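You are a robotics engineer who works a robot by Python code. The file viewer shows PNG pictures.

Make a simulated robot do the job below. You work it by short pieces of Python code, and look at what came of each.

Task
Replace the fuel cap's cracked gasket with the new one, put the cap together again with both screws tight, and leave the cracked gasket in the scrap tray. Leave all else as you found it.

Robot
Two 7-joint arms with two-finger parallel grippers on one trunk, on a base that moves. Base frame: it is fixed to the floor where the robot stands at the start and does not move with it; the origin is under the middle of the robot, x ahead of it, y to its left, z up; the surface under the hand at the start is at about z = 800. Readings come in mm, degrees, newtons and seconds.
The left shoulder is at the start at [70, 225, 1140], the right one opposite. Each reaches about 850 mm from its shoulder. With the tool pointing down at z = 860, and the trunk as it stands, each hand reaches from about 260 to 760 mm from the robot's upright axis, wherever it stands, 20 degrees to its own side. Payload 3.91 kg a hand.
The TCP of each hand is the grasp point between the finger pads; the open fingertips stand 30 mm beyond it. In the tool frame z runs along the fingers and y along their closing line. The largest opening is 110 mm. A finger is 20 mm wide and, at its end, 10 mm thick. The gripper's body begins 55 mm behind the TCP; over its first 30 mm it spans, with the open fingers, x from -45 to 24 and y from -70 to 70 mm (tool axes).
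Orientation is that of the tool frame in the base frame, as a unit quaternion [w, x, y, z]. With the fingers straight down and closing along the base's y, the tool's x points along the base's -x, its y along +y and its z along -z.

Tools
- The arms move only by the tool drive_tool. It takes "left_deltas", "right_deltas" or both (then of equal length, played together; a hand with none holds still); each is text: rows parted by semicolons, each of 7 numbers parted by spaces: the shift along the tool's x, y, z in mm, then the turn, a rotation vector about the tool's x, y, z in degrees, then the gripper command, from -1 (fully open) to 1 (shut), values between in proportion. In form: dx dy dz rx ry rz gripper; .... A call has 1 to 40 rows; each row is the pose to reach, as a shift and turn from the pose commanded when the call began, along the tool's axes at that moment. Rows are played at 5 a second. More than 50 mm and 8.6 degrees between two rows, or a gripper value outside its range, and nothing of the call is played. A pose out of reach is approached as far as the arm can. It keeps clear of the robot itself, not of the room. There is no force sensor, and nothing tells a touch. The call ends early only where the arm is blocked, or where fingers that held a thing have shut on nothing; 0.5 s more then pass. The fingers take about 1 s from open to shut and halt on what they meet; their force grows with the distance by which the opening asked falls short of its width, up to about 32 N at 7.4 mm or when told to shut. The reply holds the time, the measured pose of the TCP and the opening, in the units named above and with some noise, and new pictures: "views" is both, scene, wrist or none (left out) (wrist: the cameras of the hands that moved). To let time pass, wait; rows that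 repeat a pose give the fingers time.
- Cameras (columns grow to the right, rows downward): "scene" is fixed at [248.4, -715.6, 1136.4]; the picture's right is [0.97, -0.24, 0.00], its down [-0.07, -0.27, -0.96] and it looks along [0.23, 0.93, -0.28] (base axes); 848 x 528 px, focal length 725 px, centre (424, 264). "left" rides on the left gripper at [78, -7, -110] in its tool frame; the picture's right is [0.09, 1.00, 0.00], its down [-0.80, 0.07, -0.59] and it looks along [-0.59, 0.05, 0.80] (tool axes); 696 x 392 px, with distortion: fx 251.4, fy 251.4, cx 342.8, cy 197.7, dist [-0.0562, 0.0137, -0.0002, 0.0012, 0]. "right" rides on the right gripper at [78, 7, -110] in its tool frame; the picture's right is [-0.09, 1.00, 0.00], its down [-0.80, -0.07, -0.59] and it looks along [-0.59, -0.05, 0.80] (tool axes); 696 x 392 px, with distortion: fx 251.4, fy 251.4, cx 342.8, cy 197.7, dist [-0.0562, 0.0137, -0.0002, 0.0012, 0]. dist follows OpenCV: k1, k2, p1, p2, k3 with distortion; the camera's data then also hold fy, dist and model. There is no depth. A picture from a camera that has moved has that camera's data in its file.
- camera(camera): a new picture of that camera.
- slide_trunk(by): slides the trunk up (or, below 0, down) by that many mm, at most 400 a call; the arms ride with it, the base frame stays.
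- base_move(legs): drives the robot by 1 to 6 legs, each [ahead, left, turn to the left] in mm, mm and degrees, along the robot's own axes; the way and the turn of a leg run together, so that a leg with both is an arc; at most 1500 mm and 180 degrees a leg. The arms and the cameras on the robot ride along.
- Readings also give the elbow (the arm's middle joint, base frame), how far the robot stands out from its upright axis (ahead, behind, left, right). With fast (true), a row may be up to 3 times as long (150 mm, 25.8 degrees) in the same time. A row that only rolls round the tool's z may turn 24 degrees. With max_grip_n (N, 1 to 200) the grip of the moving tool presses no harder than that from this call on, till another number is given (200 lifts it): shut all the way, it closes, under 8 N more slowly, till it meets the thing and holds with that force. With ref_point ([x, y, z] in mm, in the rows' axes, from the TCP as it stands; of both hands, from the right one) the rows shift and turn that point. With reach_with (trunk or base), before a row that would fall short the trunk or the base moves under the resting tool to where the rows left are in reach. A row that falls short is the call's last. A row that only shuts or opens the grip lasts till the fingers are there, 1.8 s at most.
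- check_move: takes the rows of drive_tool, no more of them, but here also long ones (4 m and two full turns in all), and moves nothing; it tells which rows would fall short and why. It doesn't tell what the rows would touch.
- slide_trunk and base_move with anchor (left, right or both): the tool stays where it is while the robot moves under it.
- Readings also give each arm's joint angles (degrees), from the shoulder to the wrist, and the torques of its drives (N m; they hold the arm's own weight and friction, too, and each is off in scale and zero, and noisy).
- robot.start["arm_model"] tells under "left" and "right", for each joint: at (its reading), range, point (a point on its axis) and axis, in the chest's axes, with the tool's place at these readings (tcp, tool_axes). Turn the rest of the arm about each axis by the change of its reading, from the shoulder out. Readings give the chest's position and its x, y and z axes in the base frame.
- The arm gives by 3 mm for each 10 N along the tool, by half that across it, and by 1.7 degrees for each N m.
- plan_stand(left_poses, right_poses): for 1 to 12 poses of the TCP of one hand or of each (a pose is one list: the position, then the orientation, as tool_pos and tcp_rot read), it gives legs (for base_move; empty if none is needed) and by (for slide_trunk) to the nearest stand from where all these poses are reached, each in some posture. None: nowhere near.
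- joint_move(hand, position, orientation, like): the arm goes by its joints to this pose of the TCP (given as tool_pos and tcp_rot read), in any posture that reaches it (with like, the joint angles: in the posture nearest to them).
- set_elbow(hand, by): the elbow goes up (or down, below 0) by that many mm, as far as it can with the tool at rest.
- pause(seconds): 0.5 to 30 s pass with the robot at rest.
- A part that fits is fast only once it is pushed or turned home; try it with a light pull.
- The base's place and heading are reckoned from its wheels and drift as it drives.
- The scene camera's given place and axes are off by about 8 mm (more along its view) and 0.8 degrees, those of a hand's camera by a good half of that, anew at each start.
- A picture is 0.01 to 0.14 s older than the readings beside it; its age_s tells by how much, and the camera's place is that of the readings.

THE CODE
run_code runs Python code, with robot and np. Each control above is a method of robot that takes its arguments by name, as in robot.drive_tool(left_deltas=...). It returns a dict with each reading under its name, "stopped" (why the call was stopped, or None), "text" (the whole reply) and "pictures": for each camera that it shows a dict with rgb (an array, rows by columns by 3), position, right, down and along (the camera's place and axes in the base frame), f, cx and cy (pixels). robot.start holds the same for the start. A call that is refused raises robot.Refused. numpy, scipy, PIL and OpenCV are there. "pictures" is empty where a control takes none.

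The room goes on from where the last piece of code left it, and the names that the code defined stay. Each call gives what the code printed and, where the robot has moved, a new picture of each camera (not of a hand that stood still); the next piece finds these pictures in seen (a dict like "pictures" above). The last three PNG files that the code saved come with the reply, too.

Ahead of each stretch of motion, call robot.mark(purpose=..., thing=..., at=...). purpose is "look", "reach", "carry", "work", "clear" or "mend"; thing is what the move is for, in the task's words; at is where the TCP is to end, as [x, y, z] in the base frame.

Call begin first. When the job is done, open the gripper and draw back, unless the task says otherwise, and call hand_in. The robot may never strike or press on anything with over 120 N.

Request:
begin()

```text
The code runs in /workdir/runs/start0.
time: 0.0
left_tool_pos: [513.0, 208.9, 998.5]
left_tcp_rot: [0.0, -0.001, 1.0, 0.0]
left_width: 109.9
left_joint angles: [125.0, 36.8, -117.0, 93.6, -83.8, 26.9, 141.7]
left_joint torques: [13.76, -2.02, 7.0, -2.1, -0.29, -0.08, 0.19]
left_elbow: [281.6, 392.6, 1276.6]
right_tool_pos: [397.2, -197.3, 1013.4]
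right_tcp_rot: [-0.002, 0.0, 1.0, 0.001]
right_width: 110.1
right_joint angles: [135.4, 48.2, -114.7, 122.2, -83.8, 30.0, 159.2]
right_joint torques: [9.94, -4.52, 7.32, -2.01, 0.12, 0.05, -0.06]
right_elbow: [224.6, -435.4, 1286.0]
trunk travel left (down, up): [-635.0, 305.0]
robot x, y, heading: [-1.9, -1.1, -0.0]
stands out: [565.0, 265.0, 469.0, 510.0]
chest position: [4.5, 0.4, 1140.2]
chest axes: [[1.0, 0.0, -0.004], [0.0, 1.0, 0.0001], [0.004, -0.0001, 1.0]]
at 0 s; pictures: scene, right, left
```

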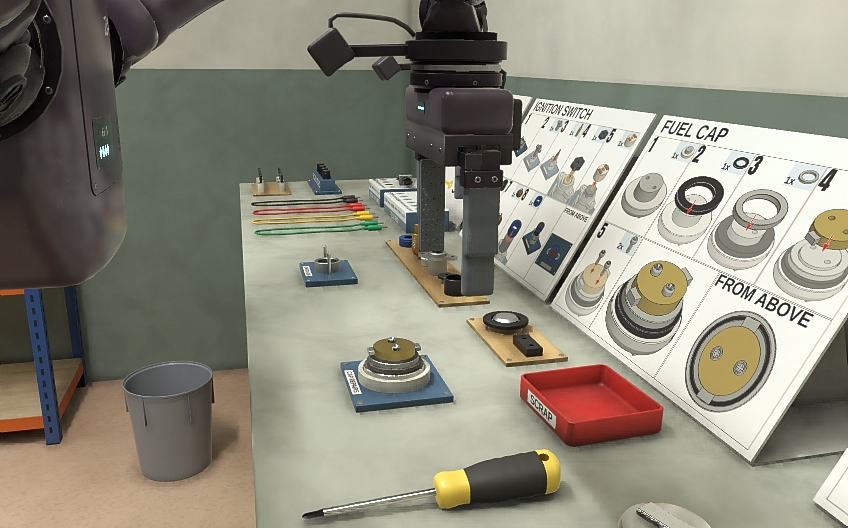

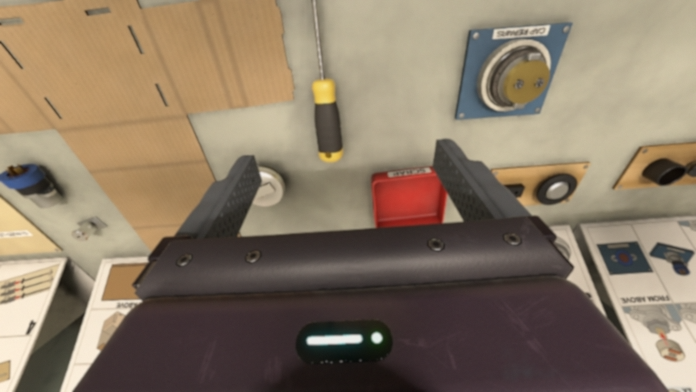

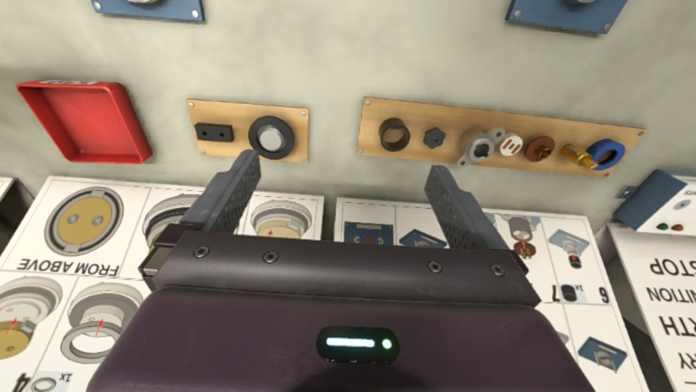

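```python
from PIL import Image
import cv2, json
print(robot.start.keys())
for k,v in robot.start['pictures'].items():
    print(k,{a:(b if a!='rgb' else b.shape) for a,b in v.items()})
print(robot.start['arm_model'])
def crop(p,box,s,name):
    im=Image.fromarray(p['rgb'] if isinstance(p,dict) else p).crop(box)
    im=im.resize((int(im.width*s),int(im.height*s)),Image.BICUBIC); im.save(name)
P=robot.start['pictures']
crop(P['scene'],(540,100,848,440),4,'a.png')
crop(P['scene'],(320,290,580,430),5,'b.png')
crop(P['right'],(440,0,620,220),5,'c.png')
```

```text
dict_keys(['stopped', 'text', 'time', 'left_tool_pos', 'left_tcp_rot', 'left_width', 'left_joint angles', 'left_joint torques', 'left_elbow', 'right_tool_pos', 'right_tcp_rot', 'right_width', 'right_joint angles', 'right_joint torques', 'right_elbow', 'trunk travel left (down, up)', 'robot x, y, heading', 'stands out', 'chest position', 'chest axes', 'pictures', 'arm_model'])
scene {'position': array([ 248.4, -715.6, 1136.4]), 'right': array([ 0.9701, -0.2428,  0.    ]), 'down': array([-0.0683, -0.2727, -0.9597]), 'along': array([ 0.233 ,  0.931 , -0.2811]), 'f': 725.3, 'cx': 424.0, 'cy': 264.0, 'age_s': 0.106, 'rgb': (528, 848, 3)}
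right {'position': array([ 318.6, -190.3, 1123.4]), 'right': array([0.0884, 0.9961, 0.0014]), 'down': array([ 0.8011, -0.0718,  0.5943]), 'along': array([ 0.5921, -0.0514, -0.8042]), 'f': 251.4, 'cx': 342.8, 'cy': 197.7, 'fy': 251.4, 'dist': array([-0.0562,  0.0137, -0.0002,  0.0012,  0.    ]), 'model': 'radial', 'age_s': 0.048, 'rgb': (392, 696, 3)}
left {'position': array([ 434.1,  202.7, 1108.7]), 'right': array([-0.0871,  0.9962,  0.    ]), 'down': array([0.8008, 0.07  , 0.5949]), 'along': array([ 0.5927,  0.0519, -0.8038]), 'f': 251.4, 'cx': 342.8, 'cy': 197.7, 'fy': 251.4, 'dist': array([-0.0562,  0.0137, -0.0002,  0.0012,  0.    ]), 'model': 'radial', 'age_s': 0.02, 'rgb': (392, 696, 3)}
{'left': {'at': [124.96, 36.77, -116.99, 93.56, -83.76, 26.85, 141.68], 'range': [[-66.0, 170.0], [-23.0, 147.0], [-147.0, 147.0], [2.0, 144.0], [-84.0, 84.0], [-115.0, 115.0], [-172.0, 172.0]], 'point': [[65.4, 155.1, 0.4], [65.4, 225.1, 0.4], [124.4, 279.0, 42.0], [275.8, 390.5, 137.6], [476.5, 187.9, 120.5], [503.6, 208.9, 53.8], [504.0, 208.9, -1.2]], 'axis': [[0.0, -1.0, 0.0001], [-0.5763, 0.0001, 0.8172], [-0.6546, -0.5987, -0.4616], [0.2914, 0.3635, -0.8848], [-0.6967, -0.5532, -0.4567], [-0.62, 0.7846, -0.0047], [-0.0074, 0.0001, 1.0]], 'slides': [False, False, False, False, False, False, False], 'tcp': [505.0, 208.9, -136.2], 'tool_axes': [[-1.0, 0.0001, -0.0074], [0.0001, 1.0, -0.0001], [0.0074, -0.0001, -1.0]]}, 'right': {'at': [135.37, 48.17, -114.7, 122.15, -83.78, 29.99, 159.16], 'range': [[-66.0, 170.0], [-23.0, 147.0], [-147.0, 147.0], [2.0, 144.0], [-84.0, 84.0], [-115.0, 115.0], [-172.0, 172.0]], 'point': [[65.4, -154.9, 0.5], [65.4, -224.9, 0.5], [107.4, -291.9, 43.4], [220.9, -436.3, 147.3], [352.5, -183.3, 131.3], [388.0, -196.6, 66.5], [388.4, -196.7, 11.5]],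 'axis': [[0.0, -1.0, 0.0001], [0.7145, -0.0001, -0.6996], [0.4666, -0.7451, 0.4765], [-0.4313, 0.2787, 0.8581], [0.806, -0.3084, 0.5053], [0.3564, 0.9343, 0.0019], [0.0066, -0.0005, -1.0]], 'slides': [False, False, False, False, False, False, False], 'tcp': [389.2, -196.7, -123.5], 'tool_axes': [[-1.0, 0.0007, -0.0066], [0.0007, 1.0, -0.0005], [0.0066, -0.0005, -1.0]]}}
at 0 s; pictures: a.png, b.png, c.png
```

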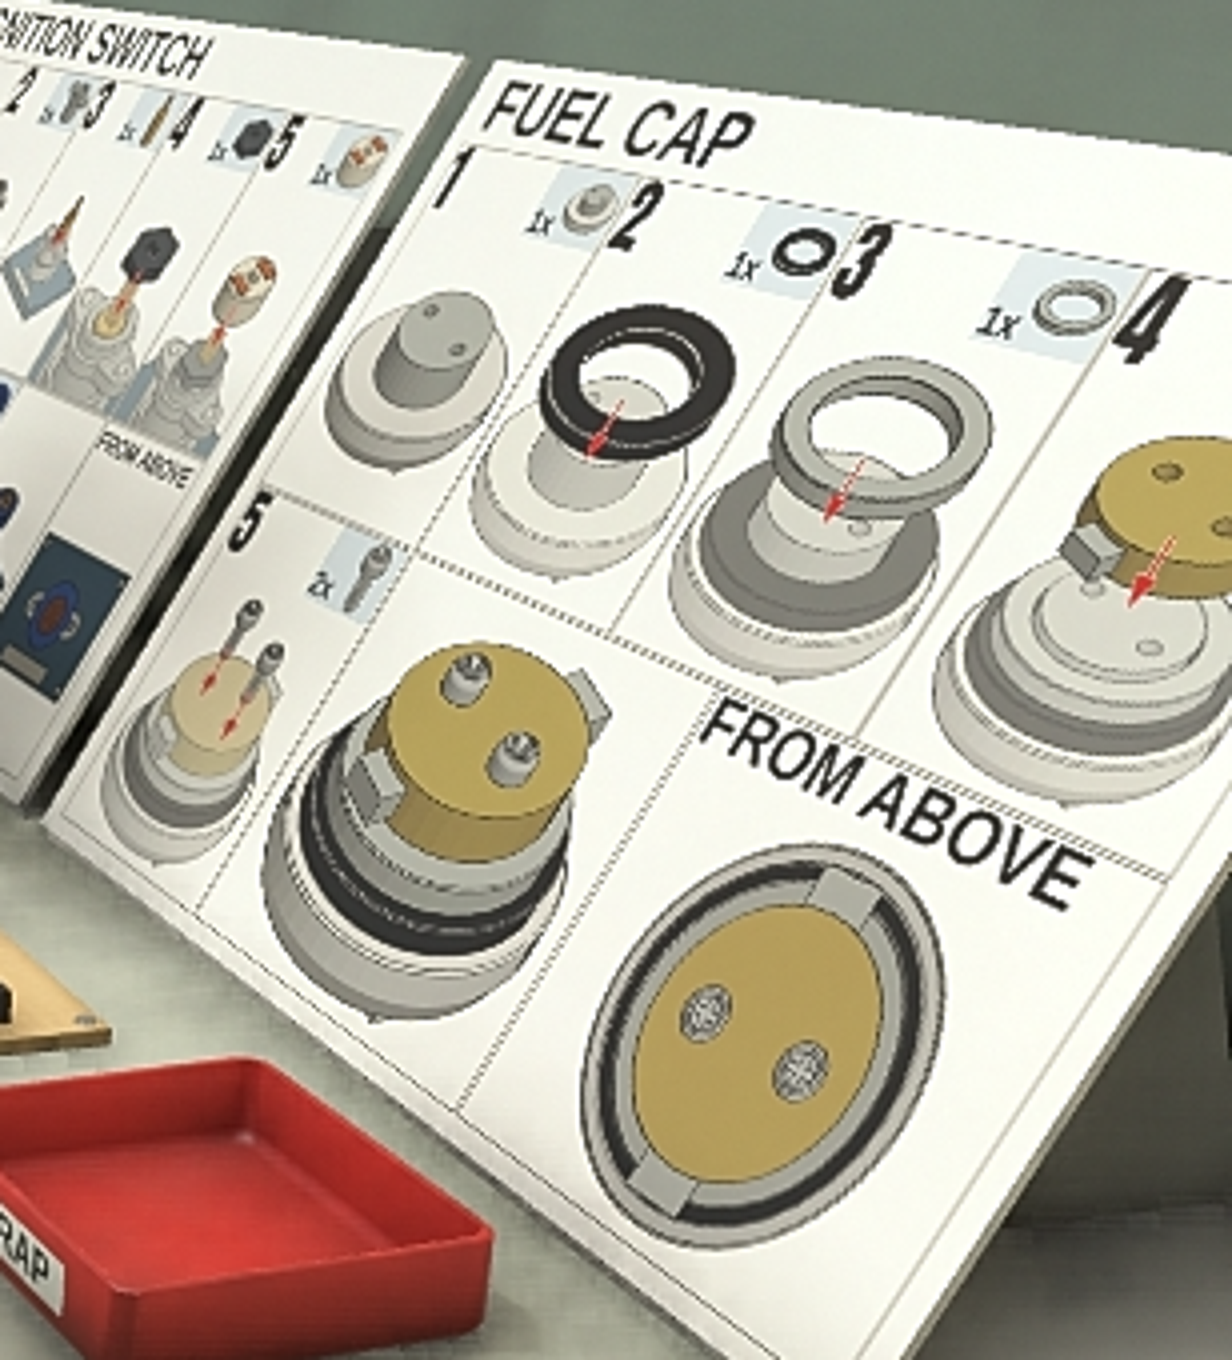

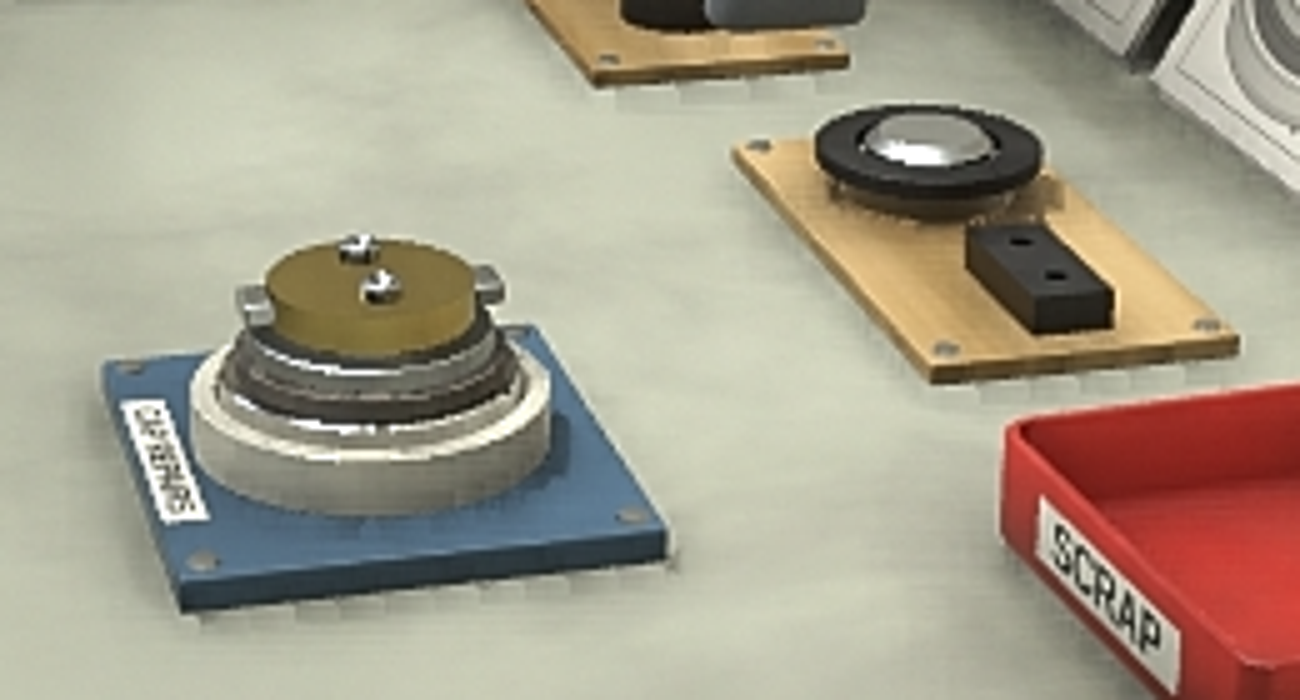

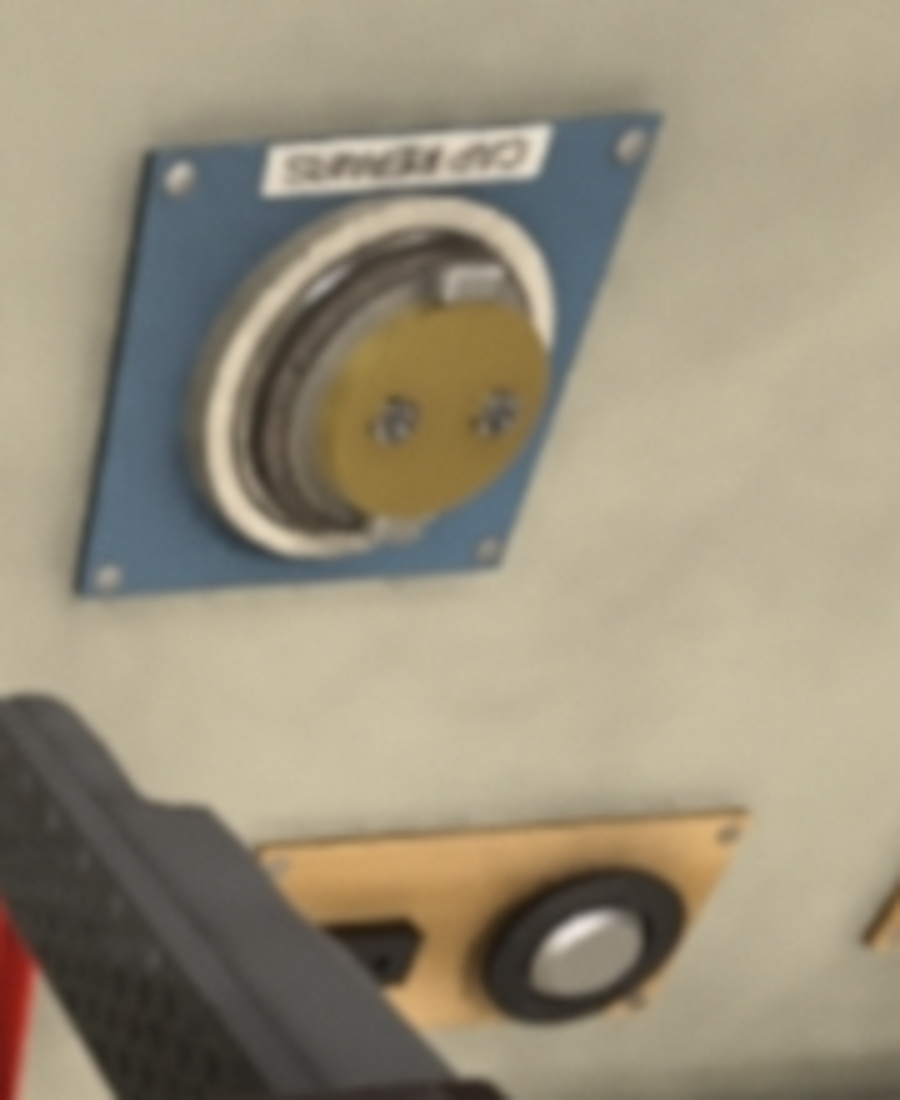

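```python
from scipy.spatial.transform import Rotation as Rot
from scipy.optimize import least_squares
def snap(cam,n=6):
    ps=[robot.camera(camera=cam) for i in range(n)]
    p=dict(ps[-1]['pictures'][cam])
    p['rgb']=np.mean([q['pictures'][cam]['rgb'].astype(float) for q in ps],0).round().astype(np.uint8)
    for k in ['position','right','down','along']:
        p[k]=np.mean([q['pictures'][cam][k] for q in ps],0)
    p['r']=ps[-1]; p['all']=ps
    return p
S0=snap('scene');R0=snap('right');L0=snap('left')
print(R0['r']['text'])
print([q['pictures']['right']['position'] for q in R0['all']])
crop(S0,(330,320,470,420),9,'a.png')
crop(S0,(290,430,580,528),5,'b.png')
crop(L0,(170,80,330,180),8,'c.png')
```

```text
taken
[array([ 318.6, -190.3, 1123.4]), array([ 318.6, -190.3, 1123.4]), array([ 318.6, -190.3, 1123.4]), array([ 318.6, -190.3, 1123.4]), array([ 318.6, -190.3, 1123.4]), array([ 318.6, -190.3, 1123.4])]
at 0 s; pictures: a.png, b.png, c.png
```

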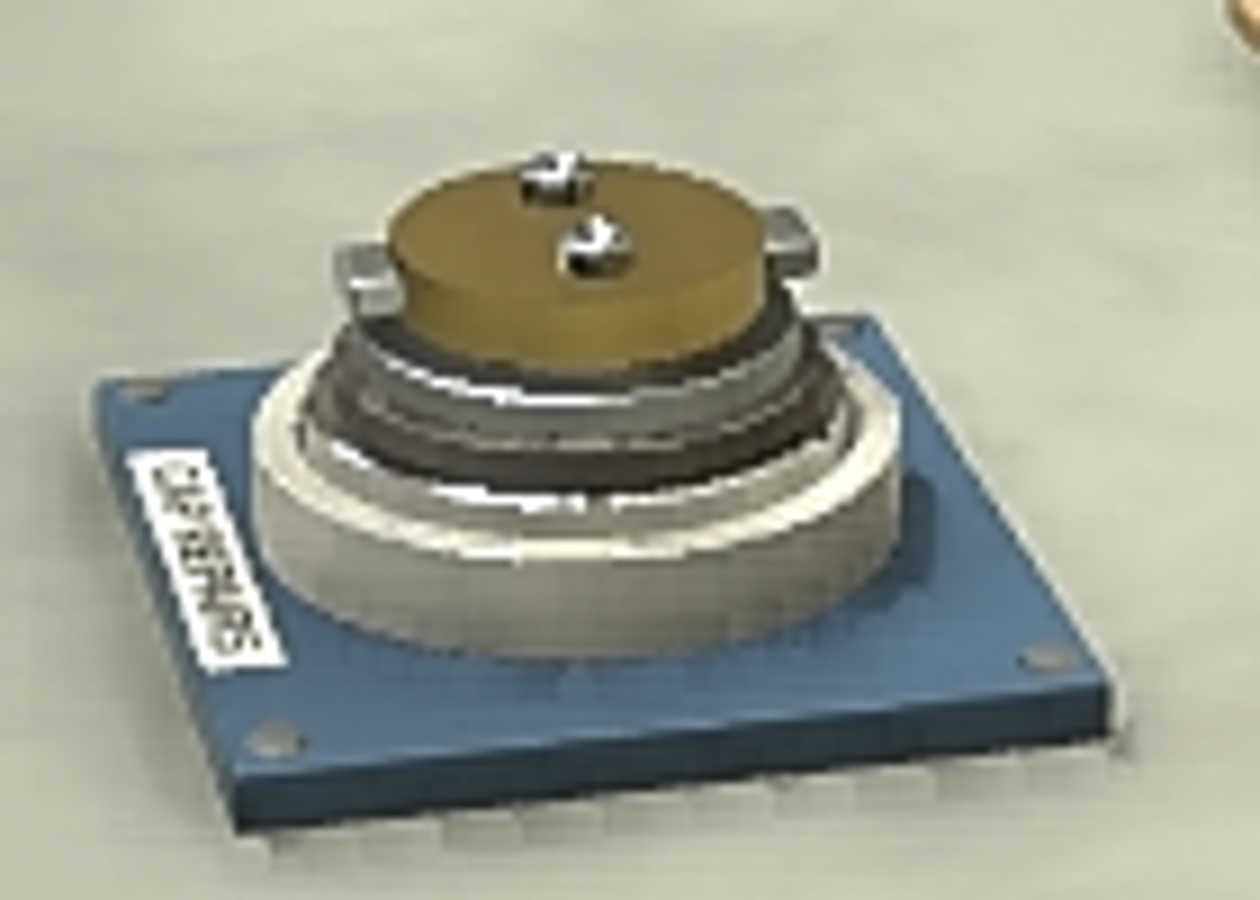

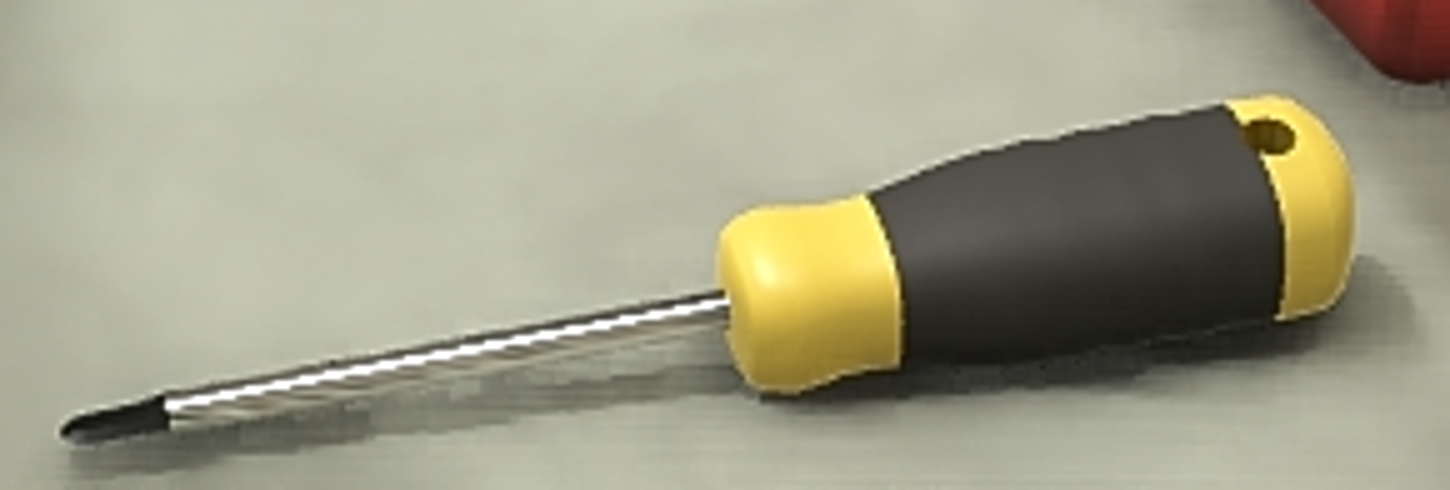

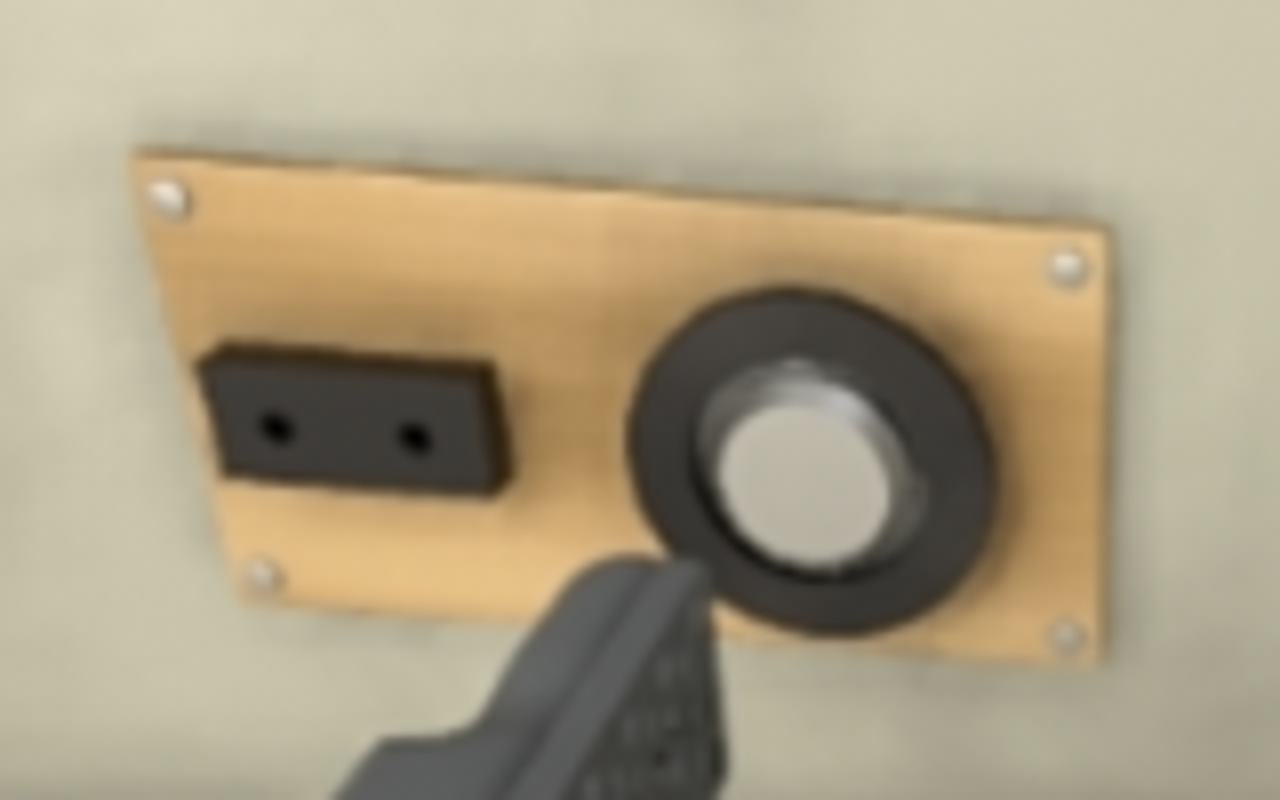

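```python
np.set_printoptions(precision=2,suppress=True)
def camR(p):
    M=np.stack([p['right'],p['down'],p['along']],1)
    U,_,Vt=np.linalg.svd(M); return U@Vt
def undist(p,u,v):
    if 'dist' in p:
        K=np.array([[p['f'],0,p['cx']],[0,p['f'],p['cy']],[0,0,1]])
        x,y=cv2.undistortPointsIter(np.array([[[u,v]]],float),K,np.array(p['dist']),None,None,(3,50,1e-9))[0,0]
    else: x,y=(u-p['cx'])/p['f'],(v-p['cy'])/p['f']
    return np.array([x,y,1.])
def ray(p,u,v):
    d=camR(p)@undist(p,u,v); return np.array(p['position'],float),d/np.linalg.norm(d)
def onz(p,u,v,z):
    o,d=ray(p,u,v); return o+d*(z-o[2])/d[2]
def proj(p,X):
    X=np.asarray(X,float); c=(X-p['position'])@camR(p)
    x=c[...,0]/c[...,2];y=c[...,1]/c[...,2]
    if 'dist' in p:
        k1,k2,p1,p2,k3=p['dist']; r2=x*x+y*y; f=1+k1*r2+k2*r2*r2+k3*r2**3
        x,y=x*f+2*p1*x*y+p2*(r2+2*x*x), y*f+p1*(r2+2*y*y)+2*p2*x*y
    return np.stack([p['cx']+p['f']*x,p['cy']+p['f']*y],-1)
def tri(*obs):
    A=np.zeros((3,3));b=np.zeros(3)
    rs=[ray(*o) for o in obs]
    for o,d in rs:
        M=np.eye(3)-np.outer(d,d);A+=M;b+=M@o
    X=np.linalg.solve(A,b)
    return X,[round(float(np.linalg.norm(np.cross(X-o,d))),2) for o,d in rs]
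def cv_(box,s): return lambda u,v:(box[0]+u/s,box[1]+v/s)
sa=cv_((330,320),9); rc=cv_((440,0),5); sb=cv_((320,290),5); lc=cv_((170,80),8); sd=cv_((290,430),5)
print('screw near',tri((S0,*sa(597,240)),(R0,*rc(394,420))))
print('screw far',tri((S0,*sa(555,172)),(R0,*rc(495,415))))
for a,b in [((275,738),(180,178)),((143,390),(632,145)),((1047,657),(107,578)),((838,326),(488,548))]:
    print('plate screw',tri((S0,*sa(*a)),(R0,*rc(*b))))
for a,b in [((946,349),(168,198)),((759,146),(1066,266)),((1207,324),(262,576))]:
    print('board screw',tri((S0,*sb(*a)),(L0,*lc(*b))))
print('board screw',tri((R0,*rc(730,833)),(L0,*lc(1066,266))))
print('holes',tri((S0,*sb(1055,275)),(L0,*lc(277,428))),tri((S0,*sb(1021,241)),(L0,*lc(415,438))))
print('peg top',tri((S0,*sb(928,133)),(L0,*lc(803,485)),(R0,*rc(589,957))))
crop(R0,(270,0,390,180),6,'a.png')
crop(R0,(0,0,696,392),2,'b.png')
crop(S0,(0,0,848,528),2,'c.png')
```

```text
screw near (array([396.13,   1.18, 828.47]), [0.65, 0.65])
screw far (array([396.18,  24.32, 828.21]), [0.18, 0.18])
plate screw (array([349.17, -39.1 , 788.01]), [0.77, 0.77])
plate screw (array([349.31,  66.31, 785.73]), [0.4, 0.4])
plate screw (array([442.31, -39.23, 787.19]), [0.1, 0.1])
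plate screw (array([442.76,  66.42, 784.73]), [0.26, 0.26])
board screw (array([537.55,  20.24, 790.72]), [2.22, 2.22])
board screw (array([537.58, 162.06, 789.58]), [2.89, 2.89])
board screw (array([603.42,  20.07, 790.52]), [2.28, 2.28])
board screw (array([534.27, 163.57, 799.99]), [2.77, 2.77])
holes (array([570.48,  34.69, 800.51]), [2.52, 2.52]) (array([570.68,  57.16, 800.32]), [2.48, 2.48])
peg top (array([569.39, 124.39, 807.74]), [4.44, 4.29, 4.62])
at 0 s; pictures: a.png, b.png, c.png
```

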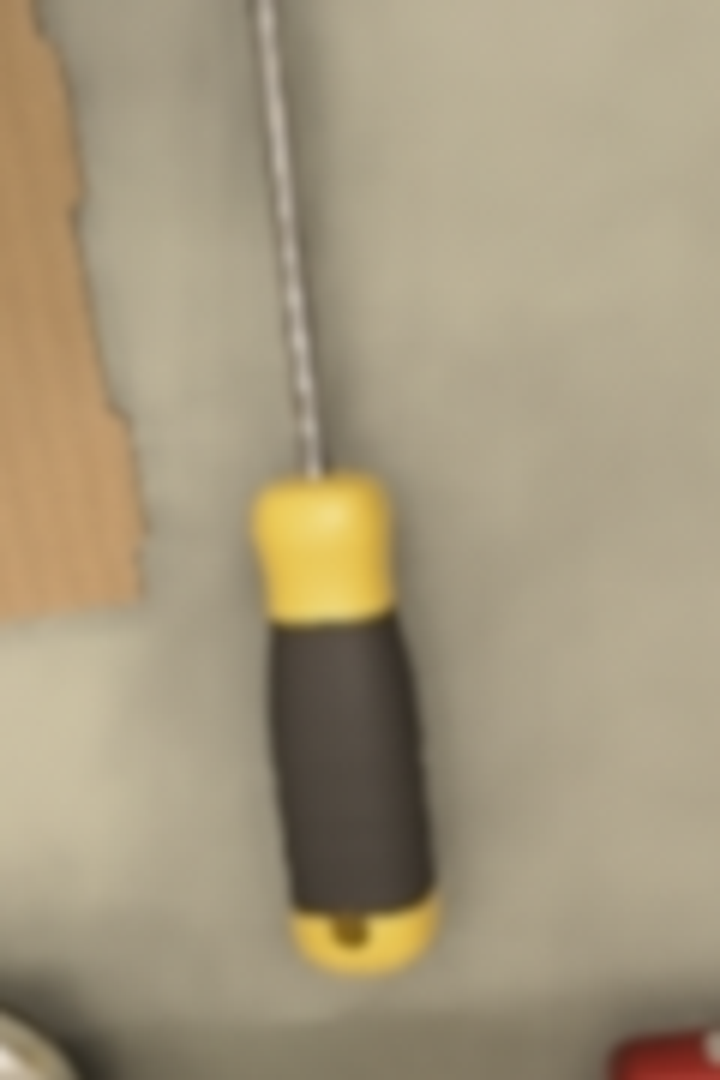

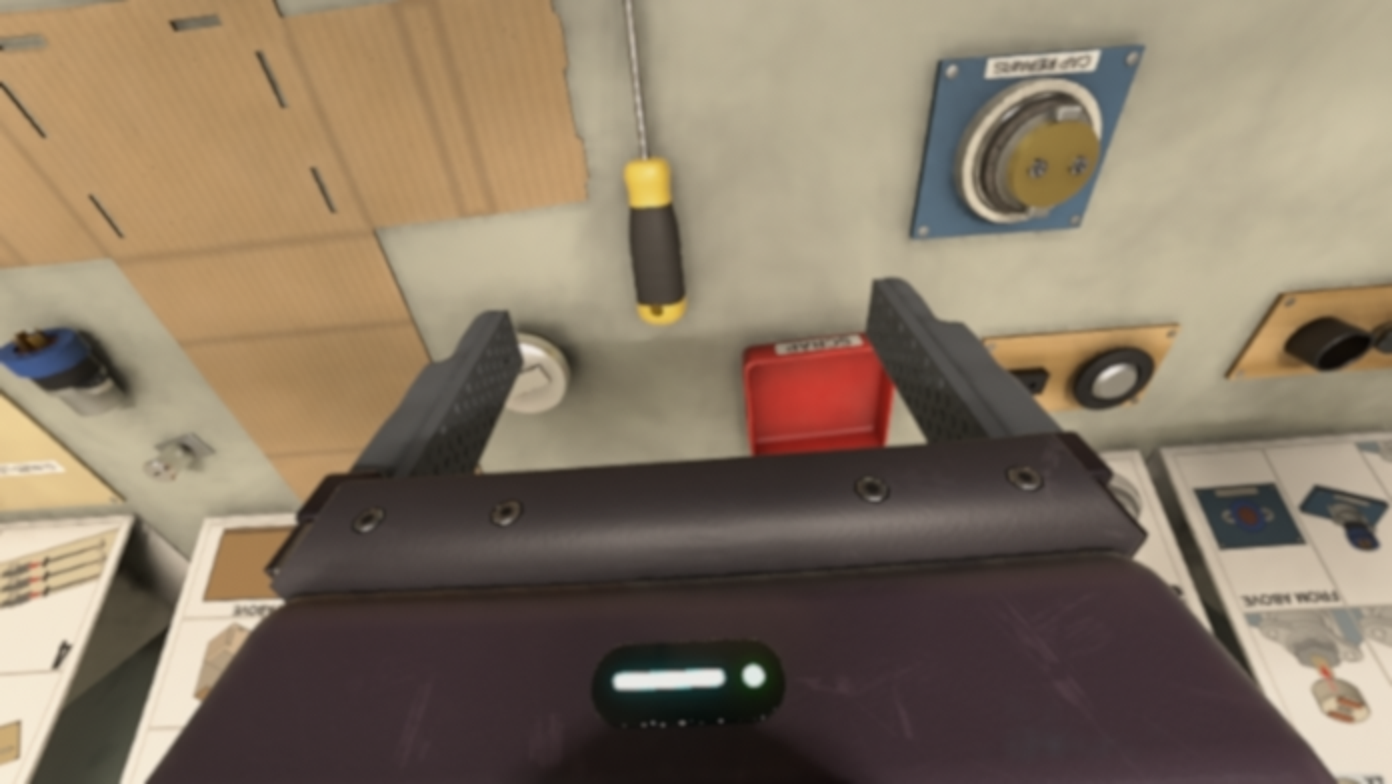

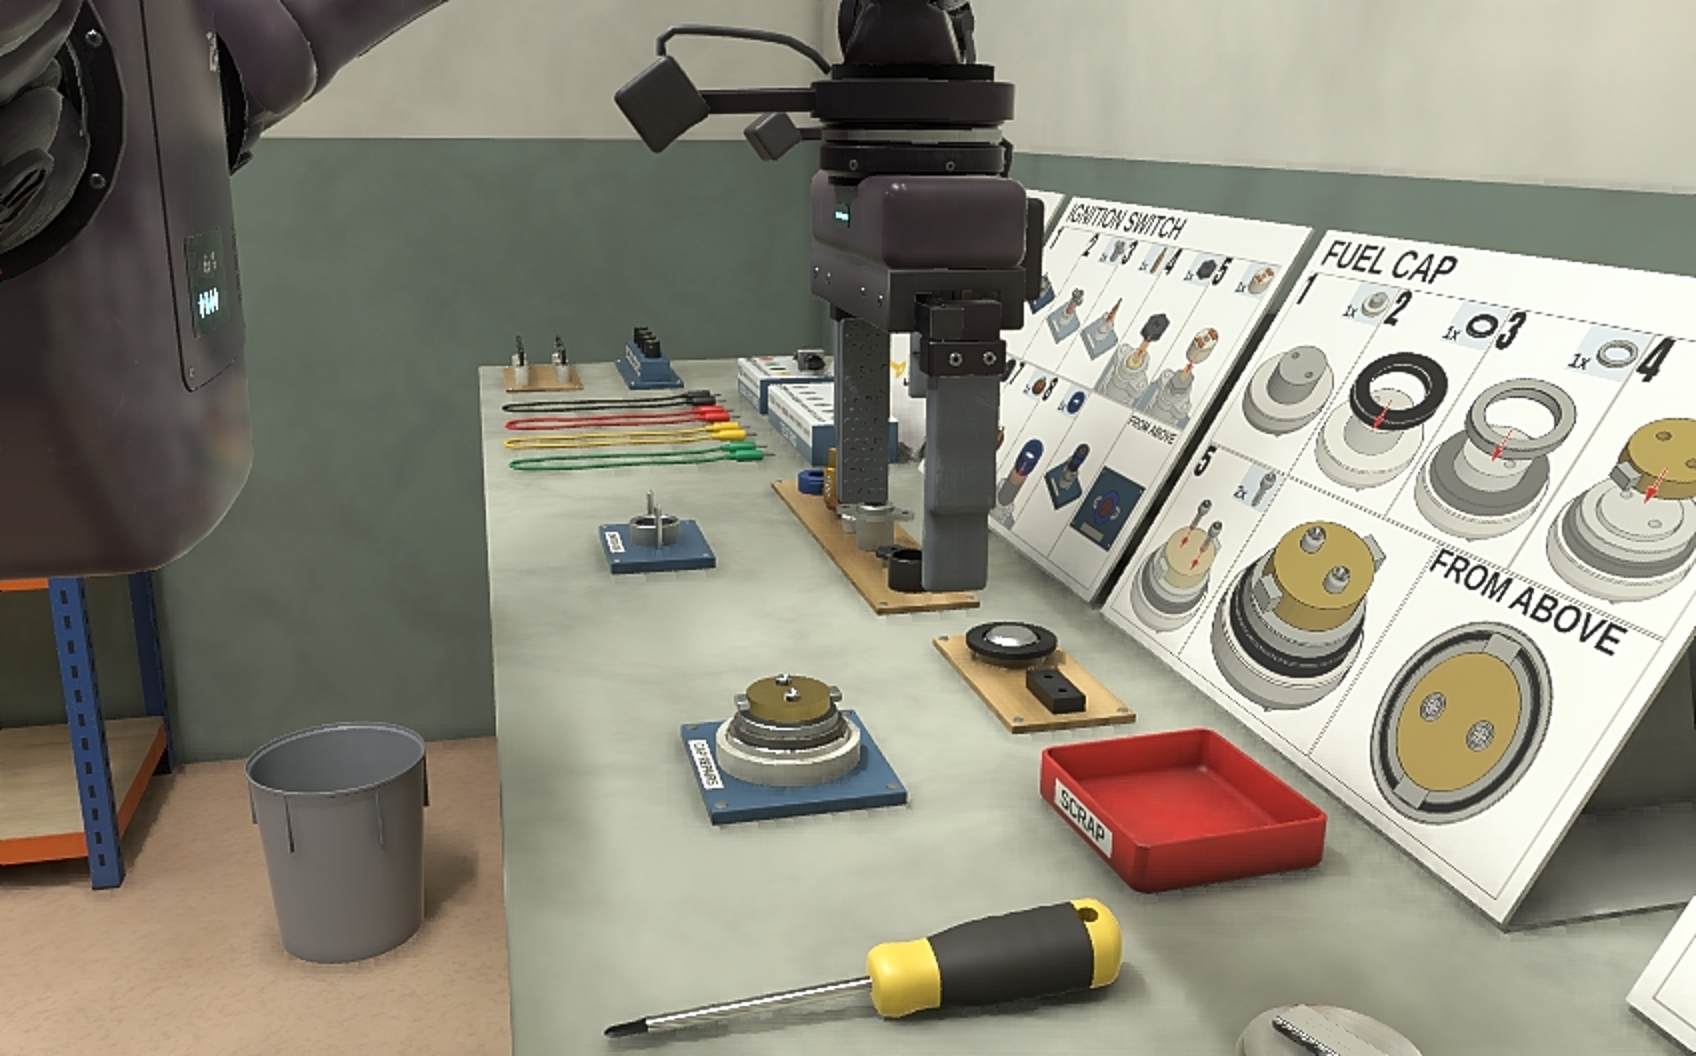

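```python
from PIL import ImageDraw
def tiles(p,pts,name,r=10,s=12,cols=5,labels=None):
    # tiles centred on integer pixel; grid of offsets; prints origin
    n=len(pts); rows=(n+cols-1)//cols; T=2*r*s
    out=Image.new('RGB',(cols*T,rows*T)); org=[]
    for i,(u,v) in enumerate(pts):
        u0,v0=int(round(u))-r,int(round(v))-r
        im=Image.fromarray(p['rgb']).crop((u0,v0,u0+2*r,v0+2*r)).resize((T,T),Image.BICUBIC)
        d=ImageDraw.Draw(im); x,y=(u-u0)*s,(v-v0)*s
        d.ellipse((x-2,y-2,x+2,y+2),fill=(255,0,0)); d.rectangle((0,0,T-1,T-1),outline=(0,0,0))
        d.text((3,3),str(labels[i] if labels else i),fill=(255,0,255))
        out.paste(im,((i%cols)*T,(i//cols)*T)); org.append((u0-(i%cols)*2*r,v0-(i//cols)*2*r))
    out.save(name)
    return lambda i,x,y:(org[i][0]+x/s,org[i][1]+y/s)
crop(S0,(280,210,520,320),6,'a.png')
crop(L0,(0,0,348,200),4,'b.png')
crop(L0,(348,0,696,200),4,'c.png')
print(R0['r'].keys())
```

```text
dict_keys(['stopped', 'text', 'taken', 'pictures'])
at 0 s; pictures: a.png, b.png, c.png
```

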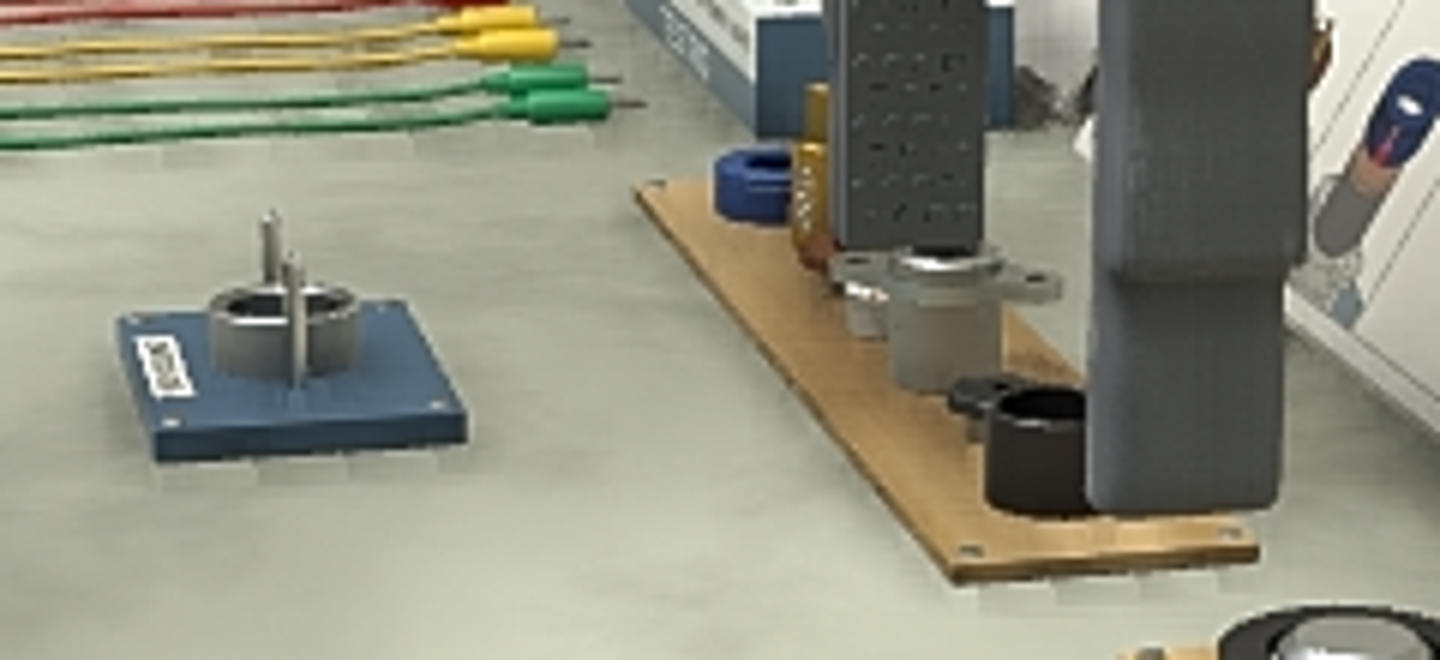

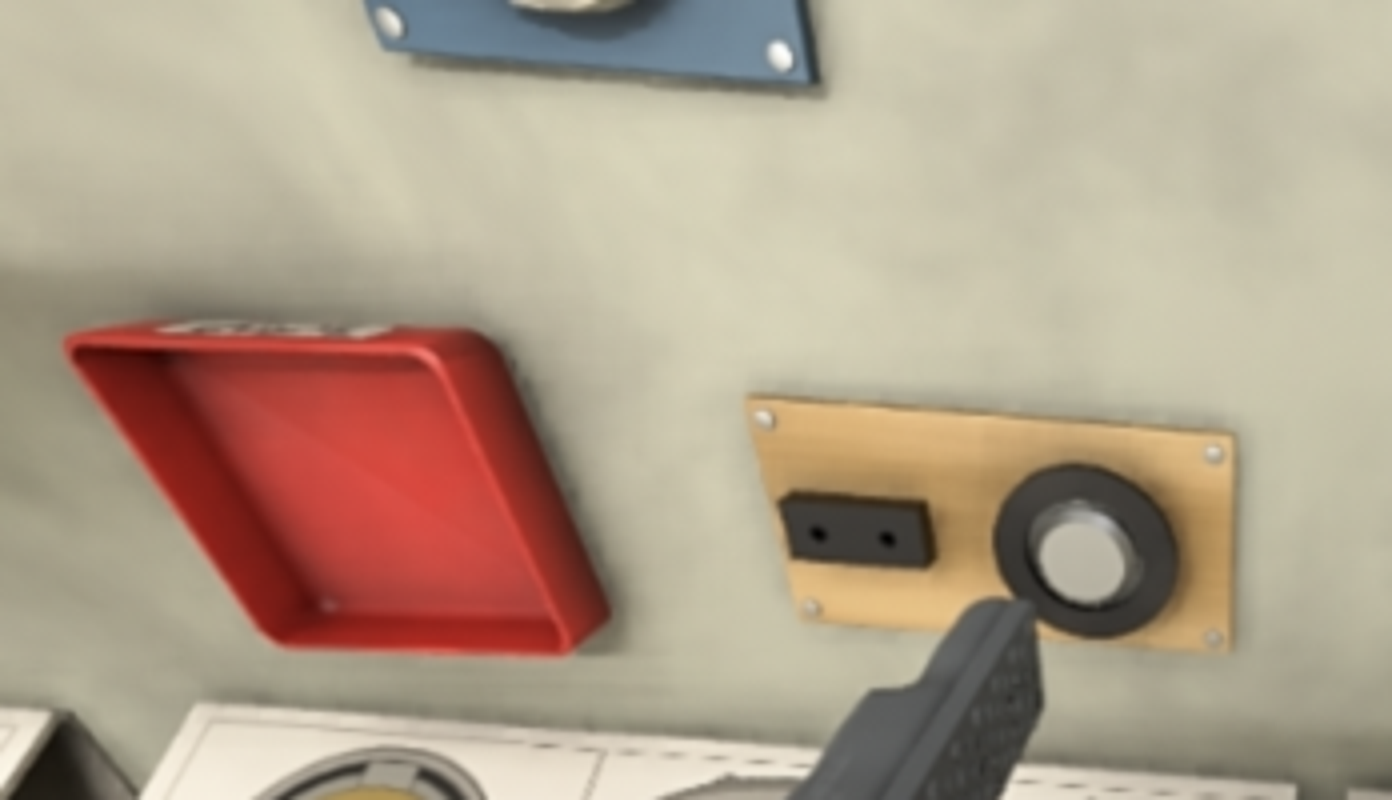

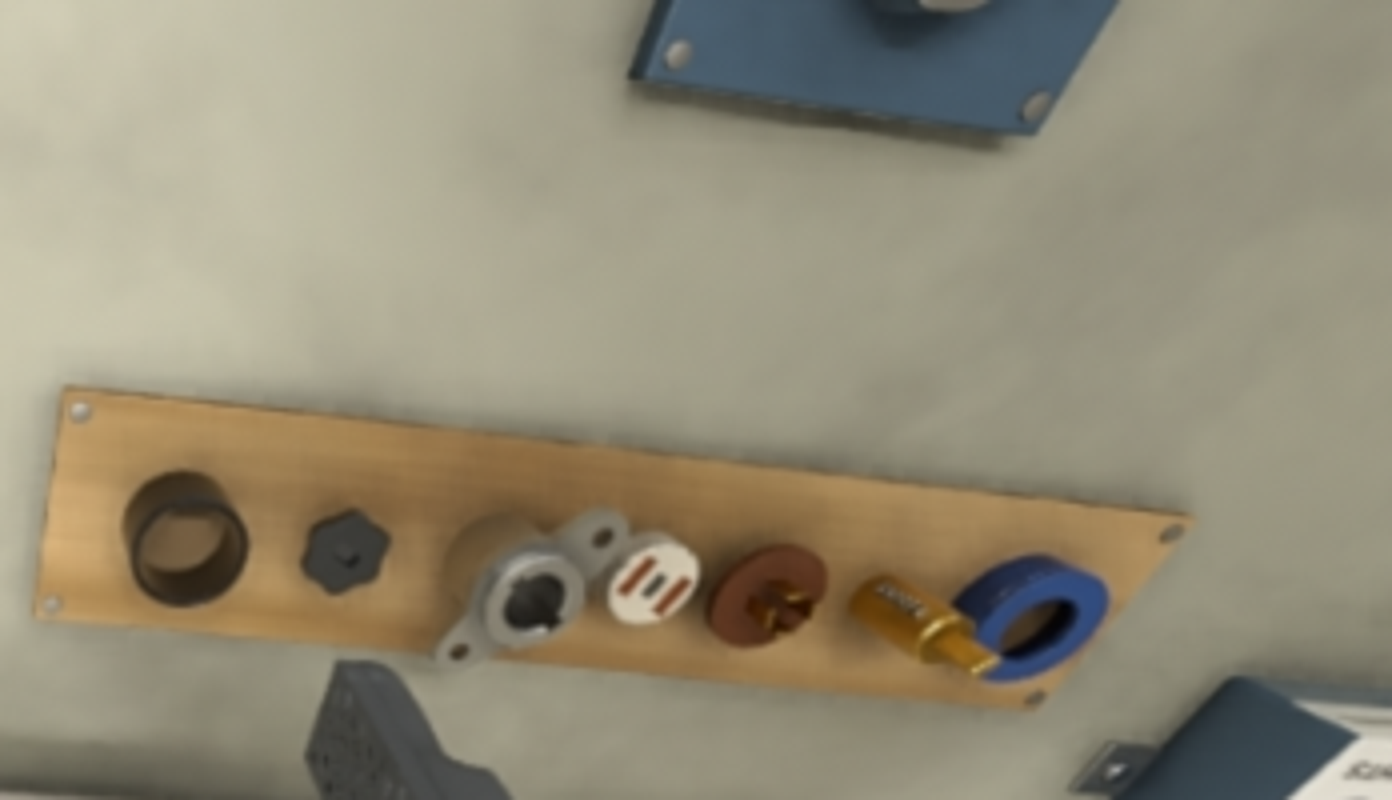

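```python
crop(R0,(420,0,696,230),5,'a.png')
crop(R0,(190,120,500,240),5,'b.png')
crop(S0,(450,290,680,460),6,'c.png')
```

```text
at 0 s; pictures: a.png, b.png, c.png
```

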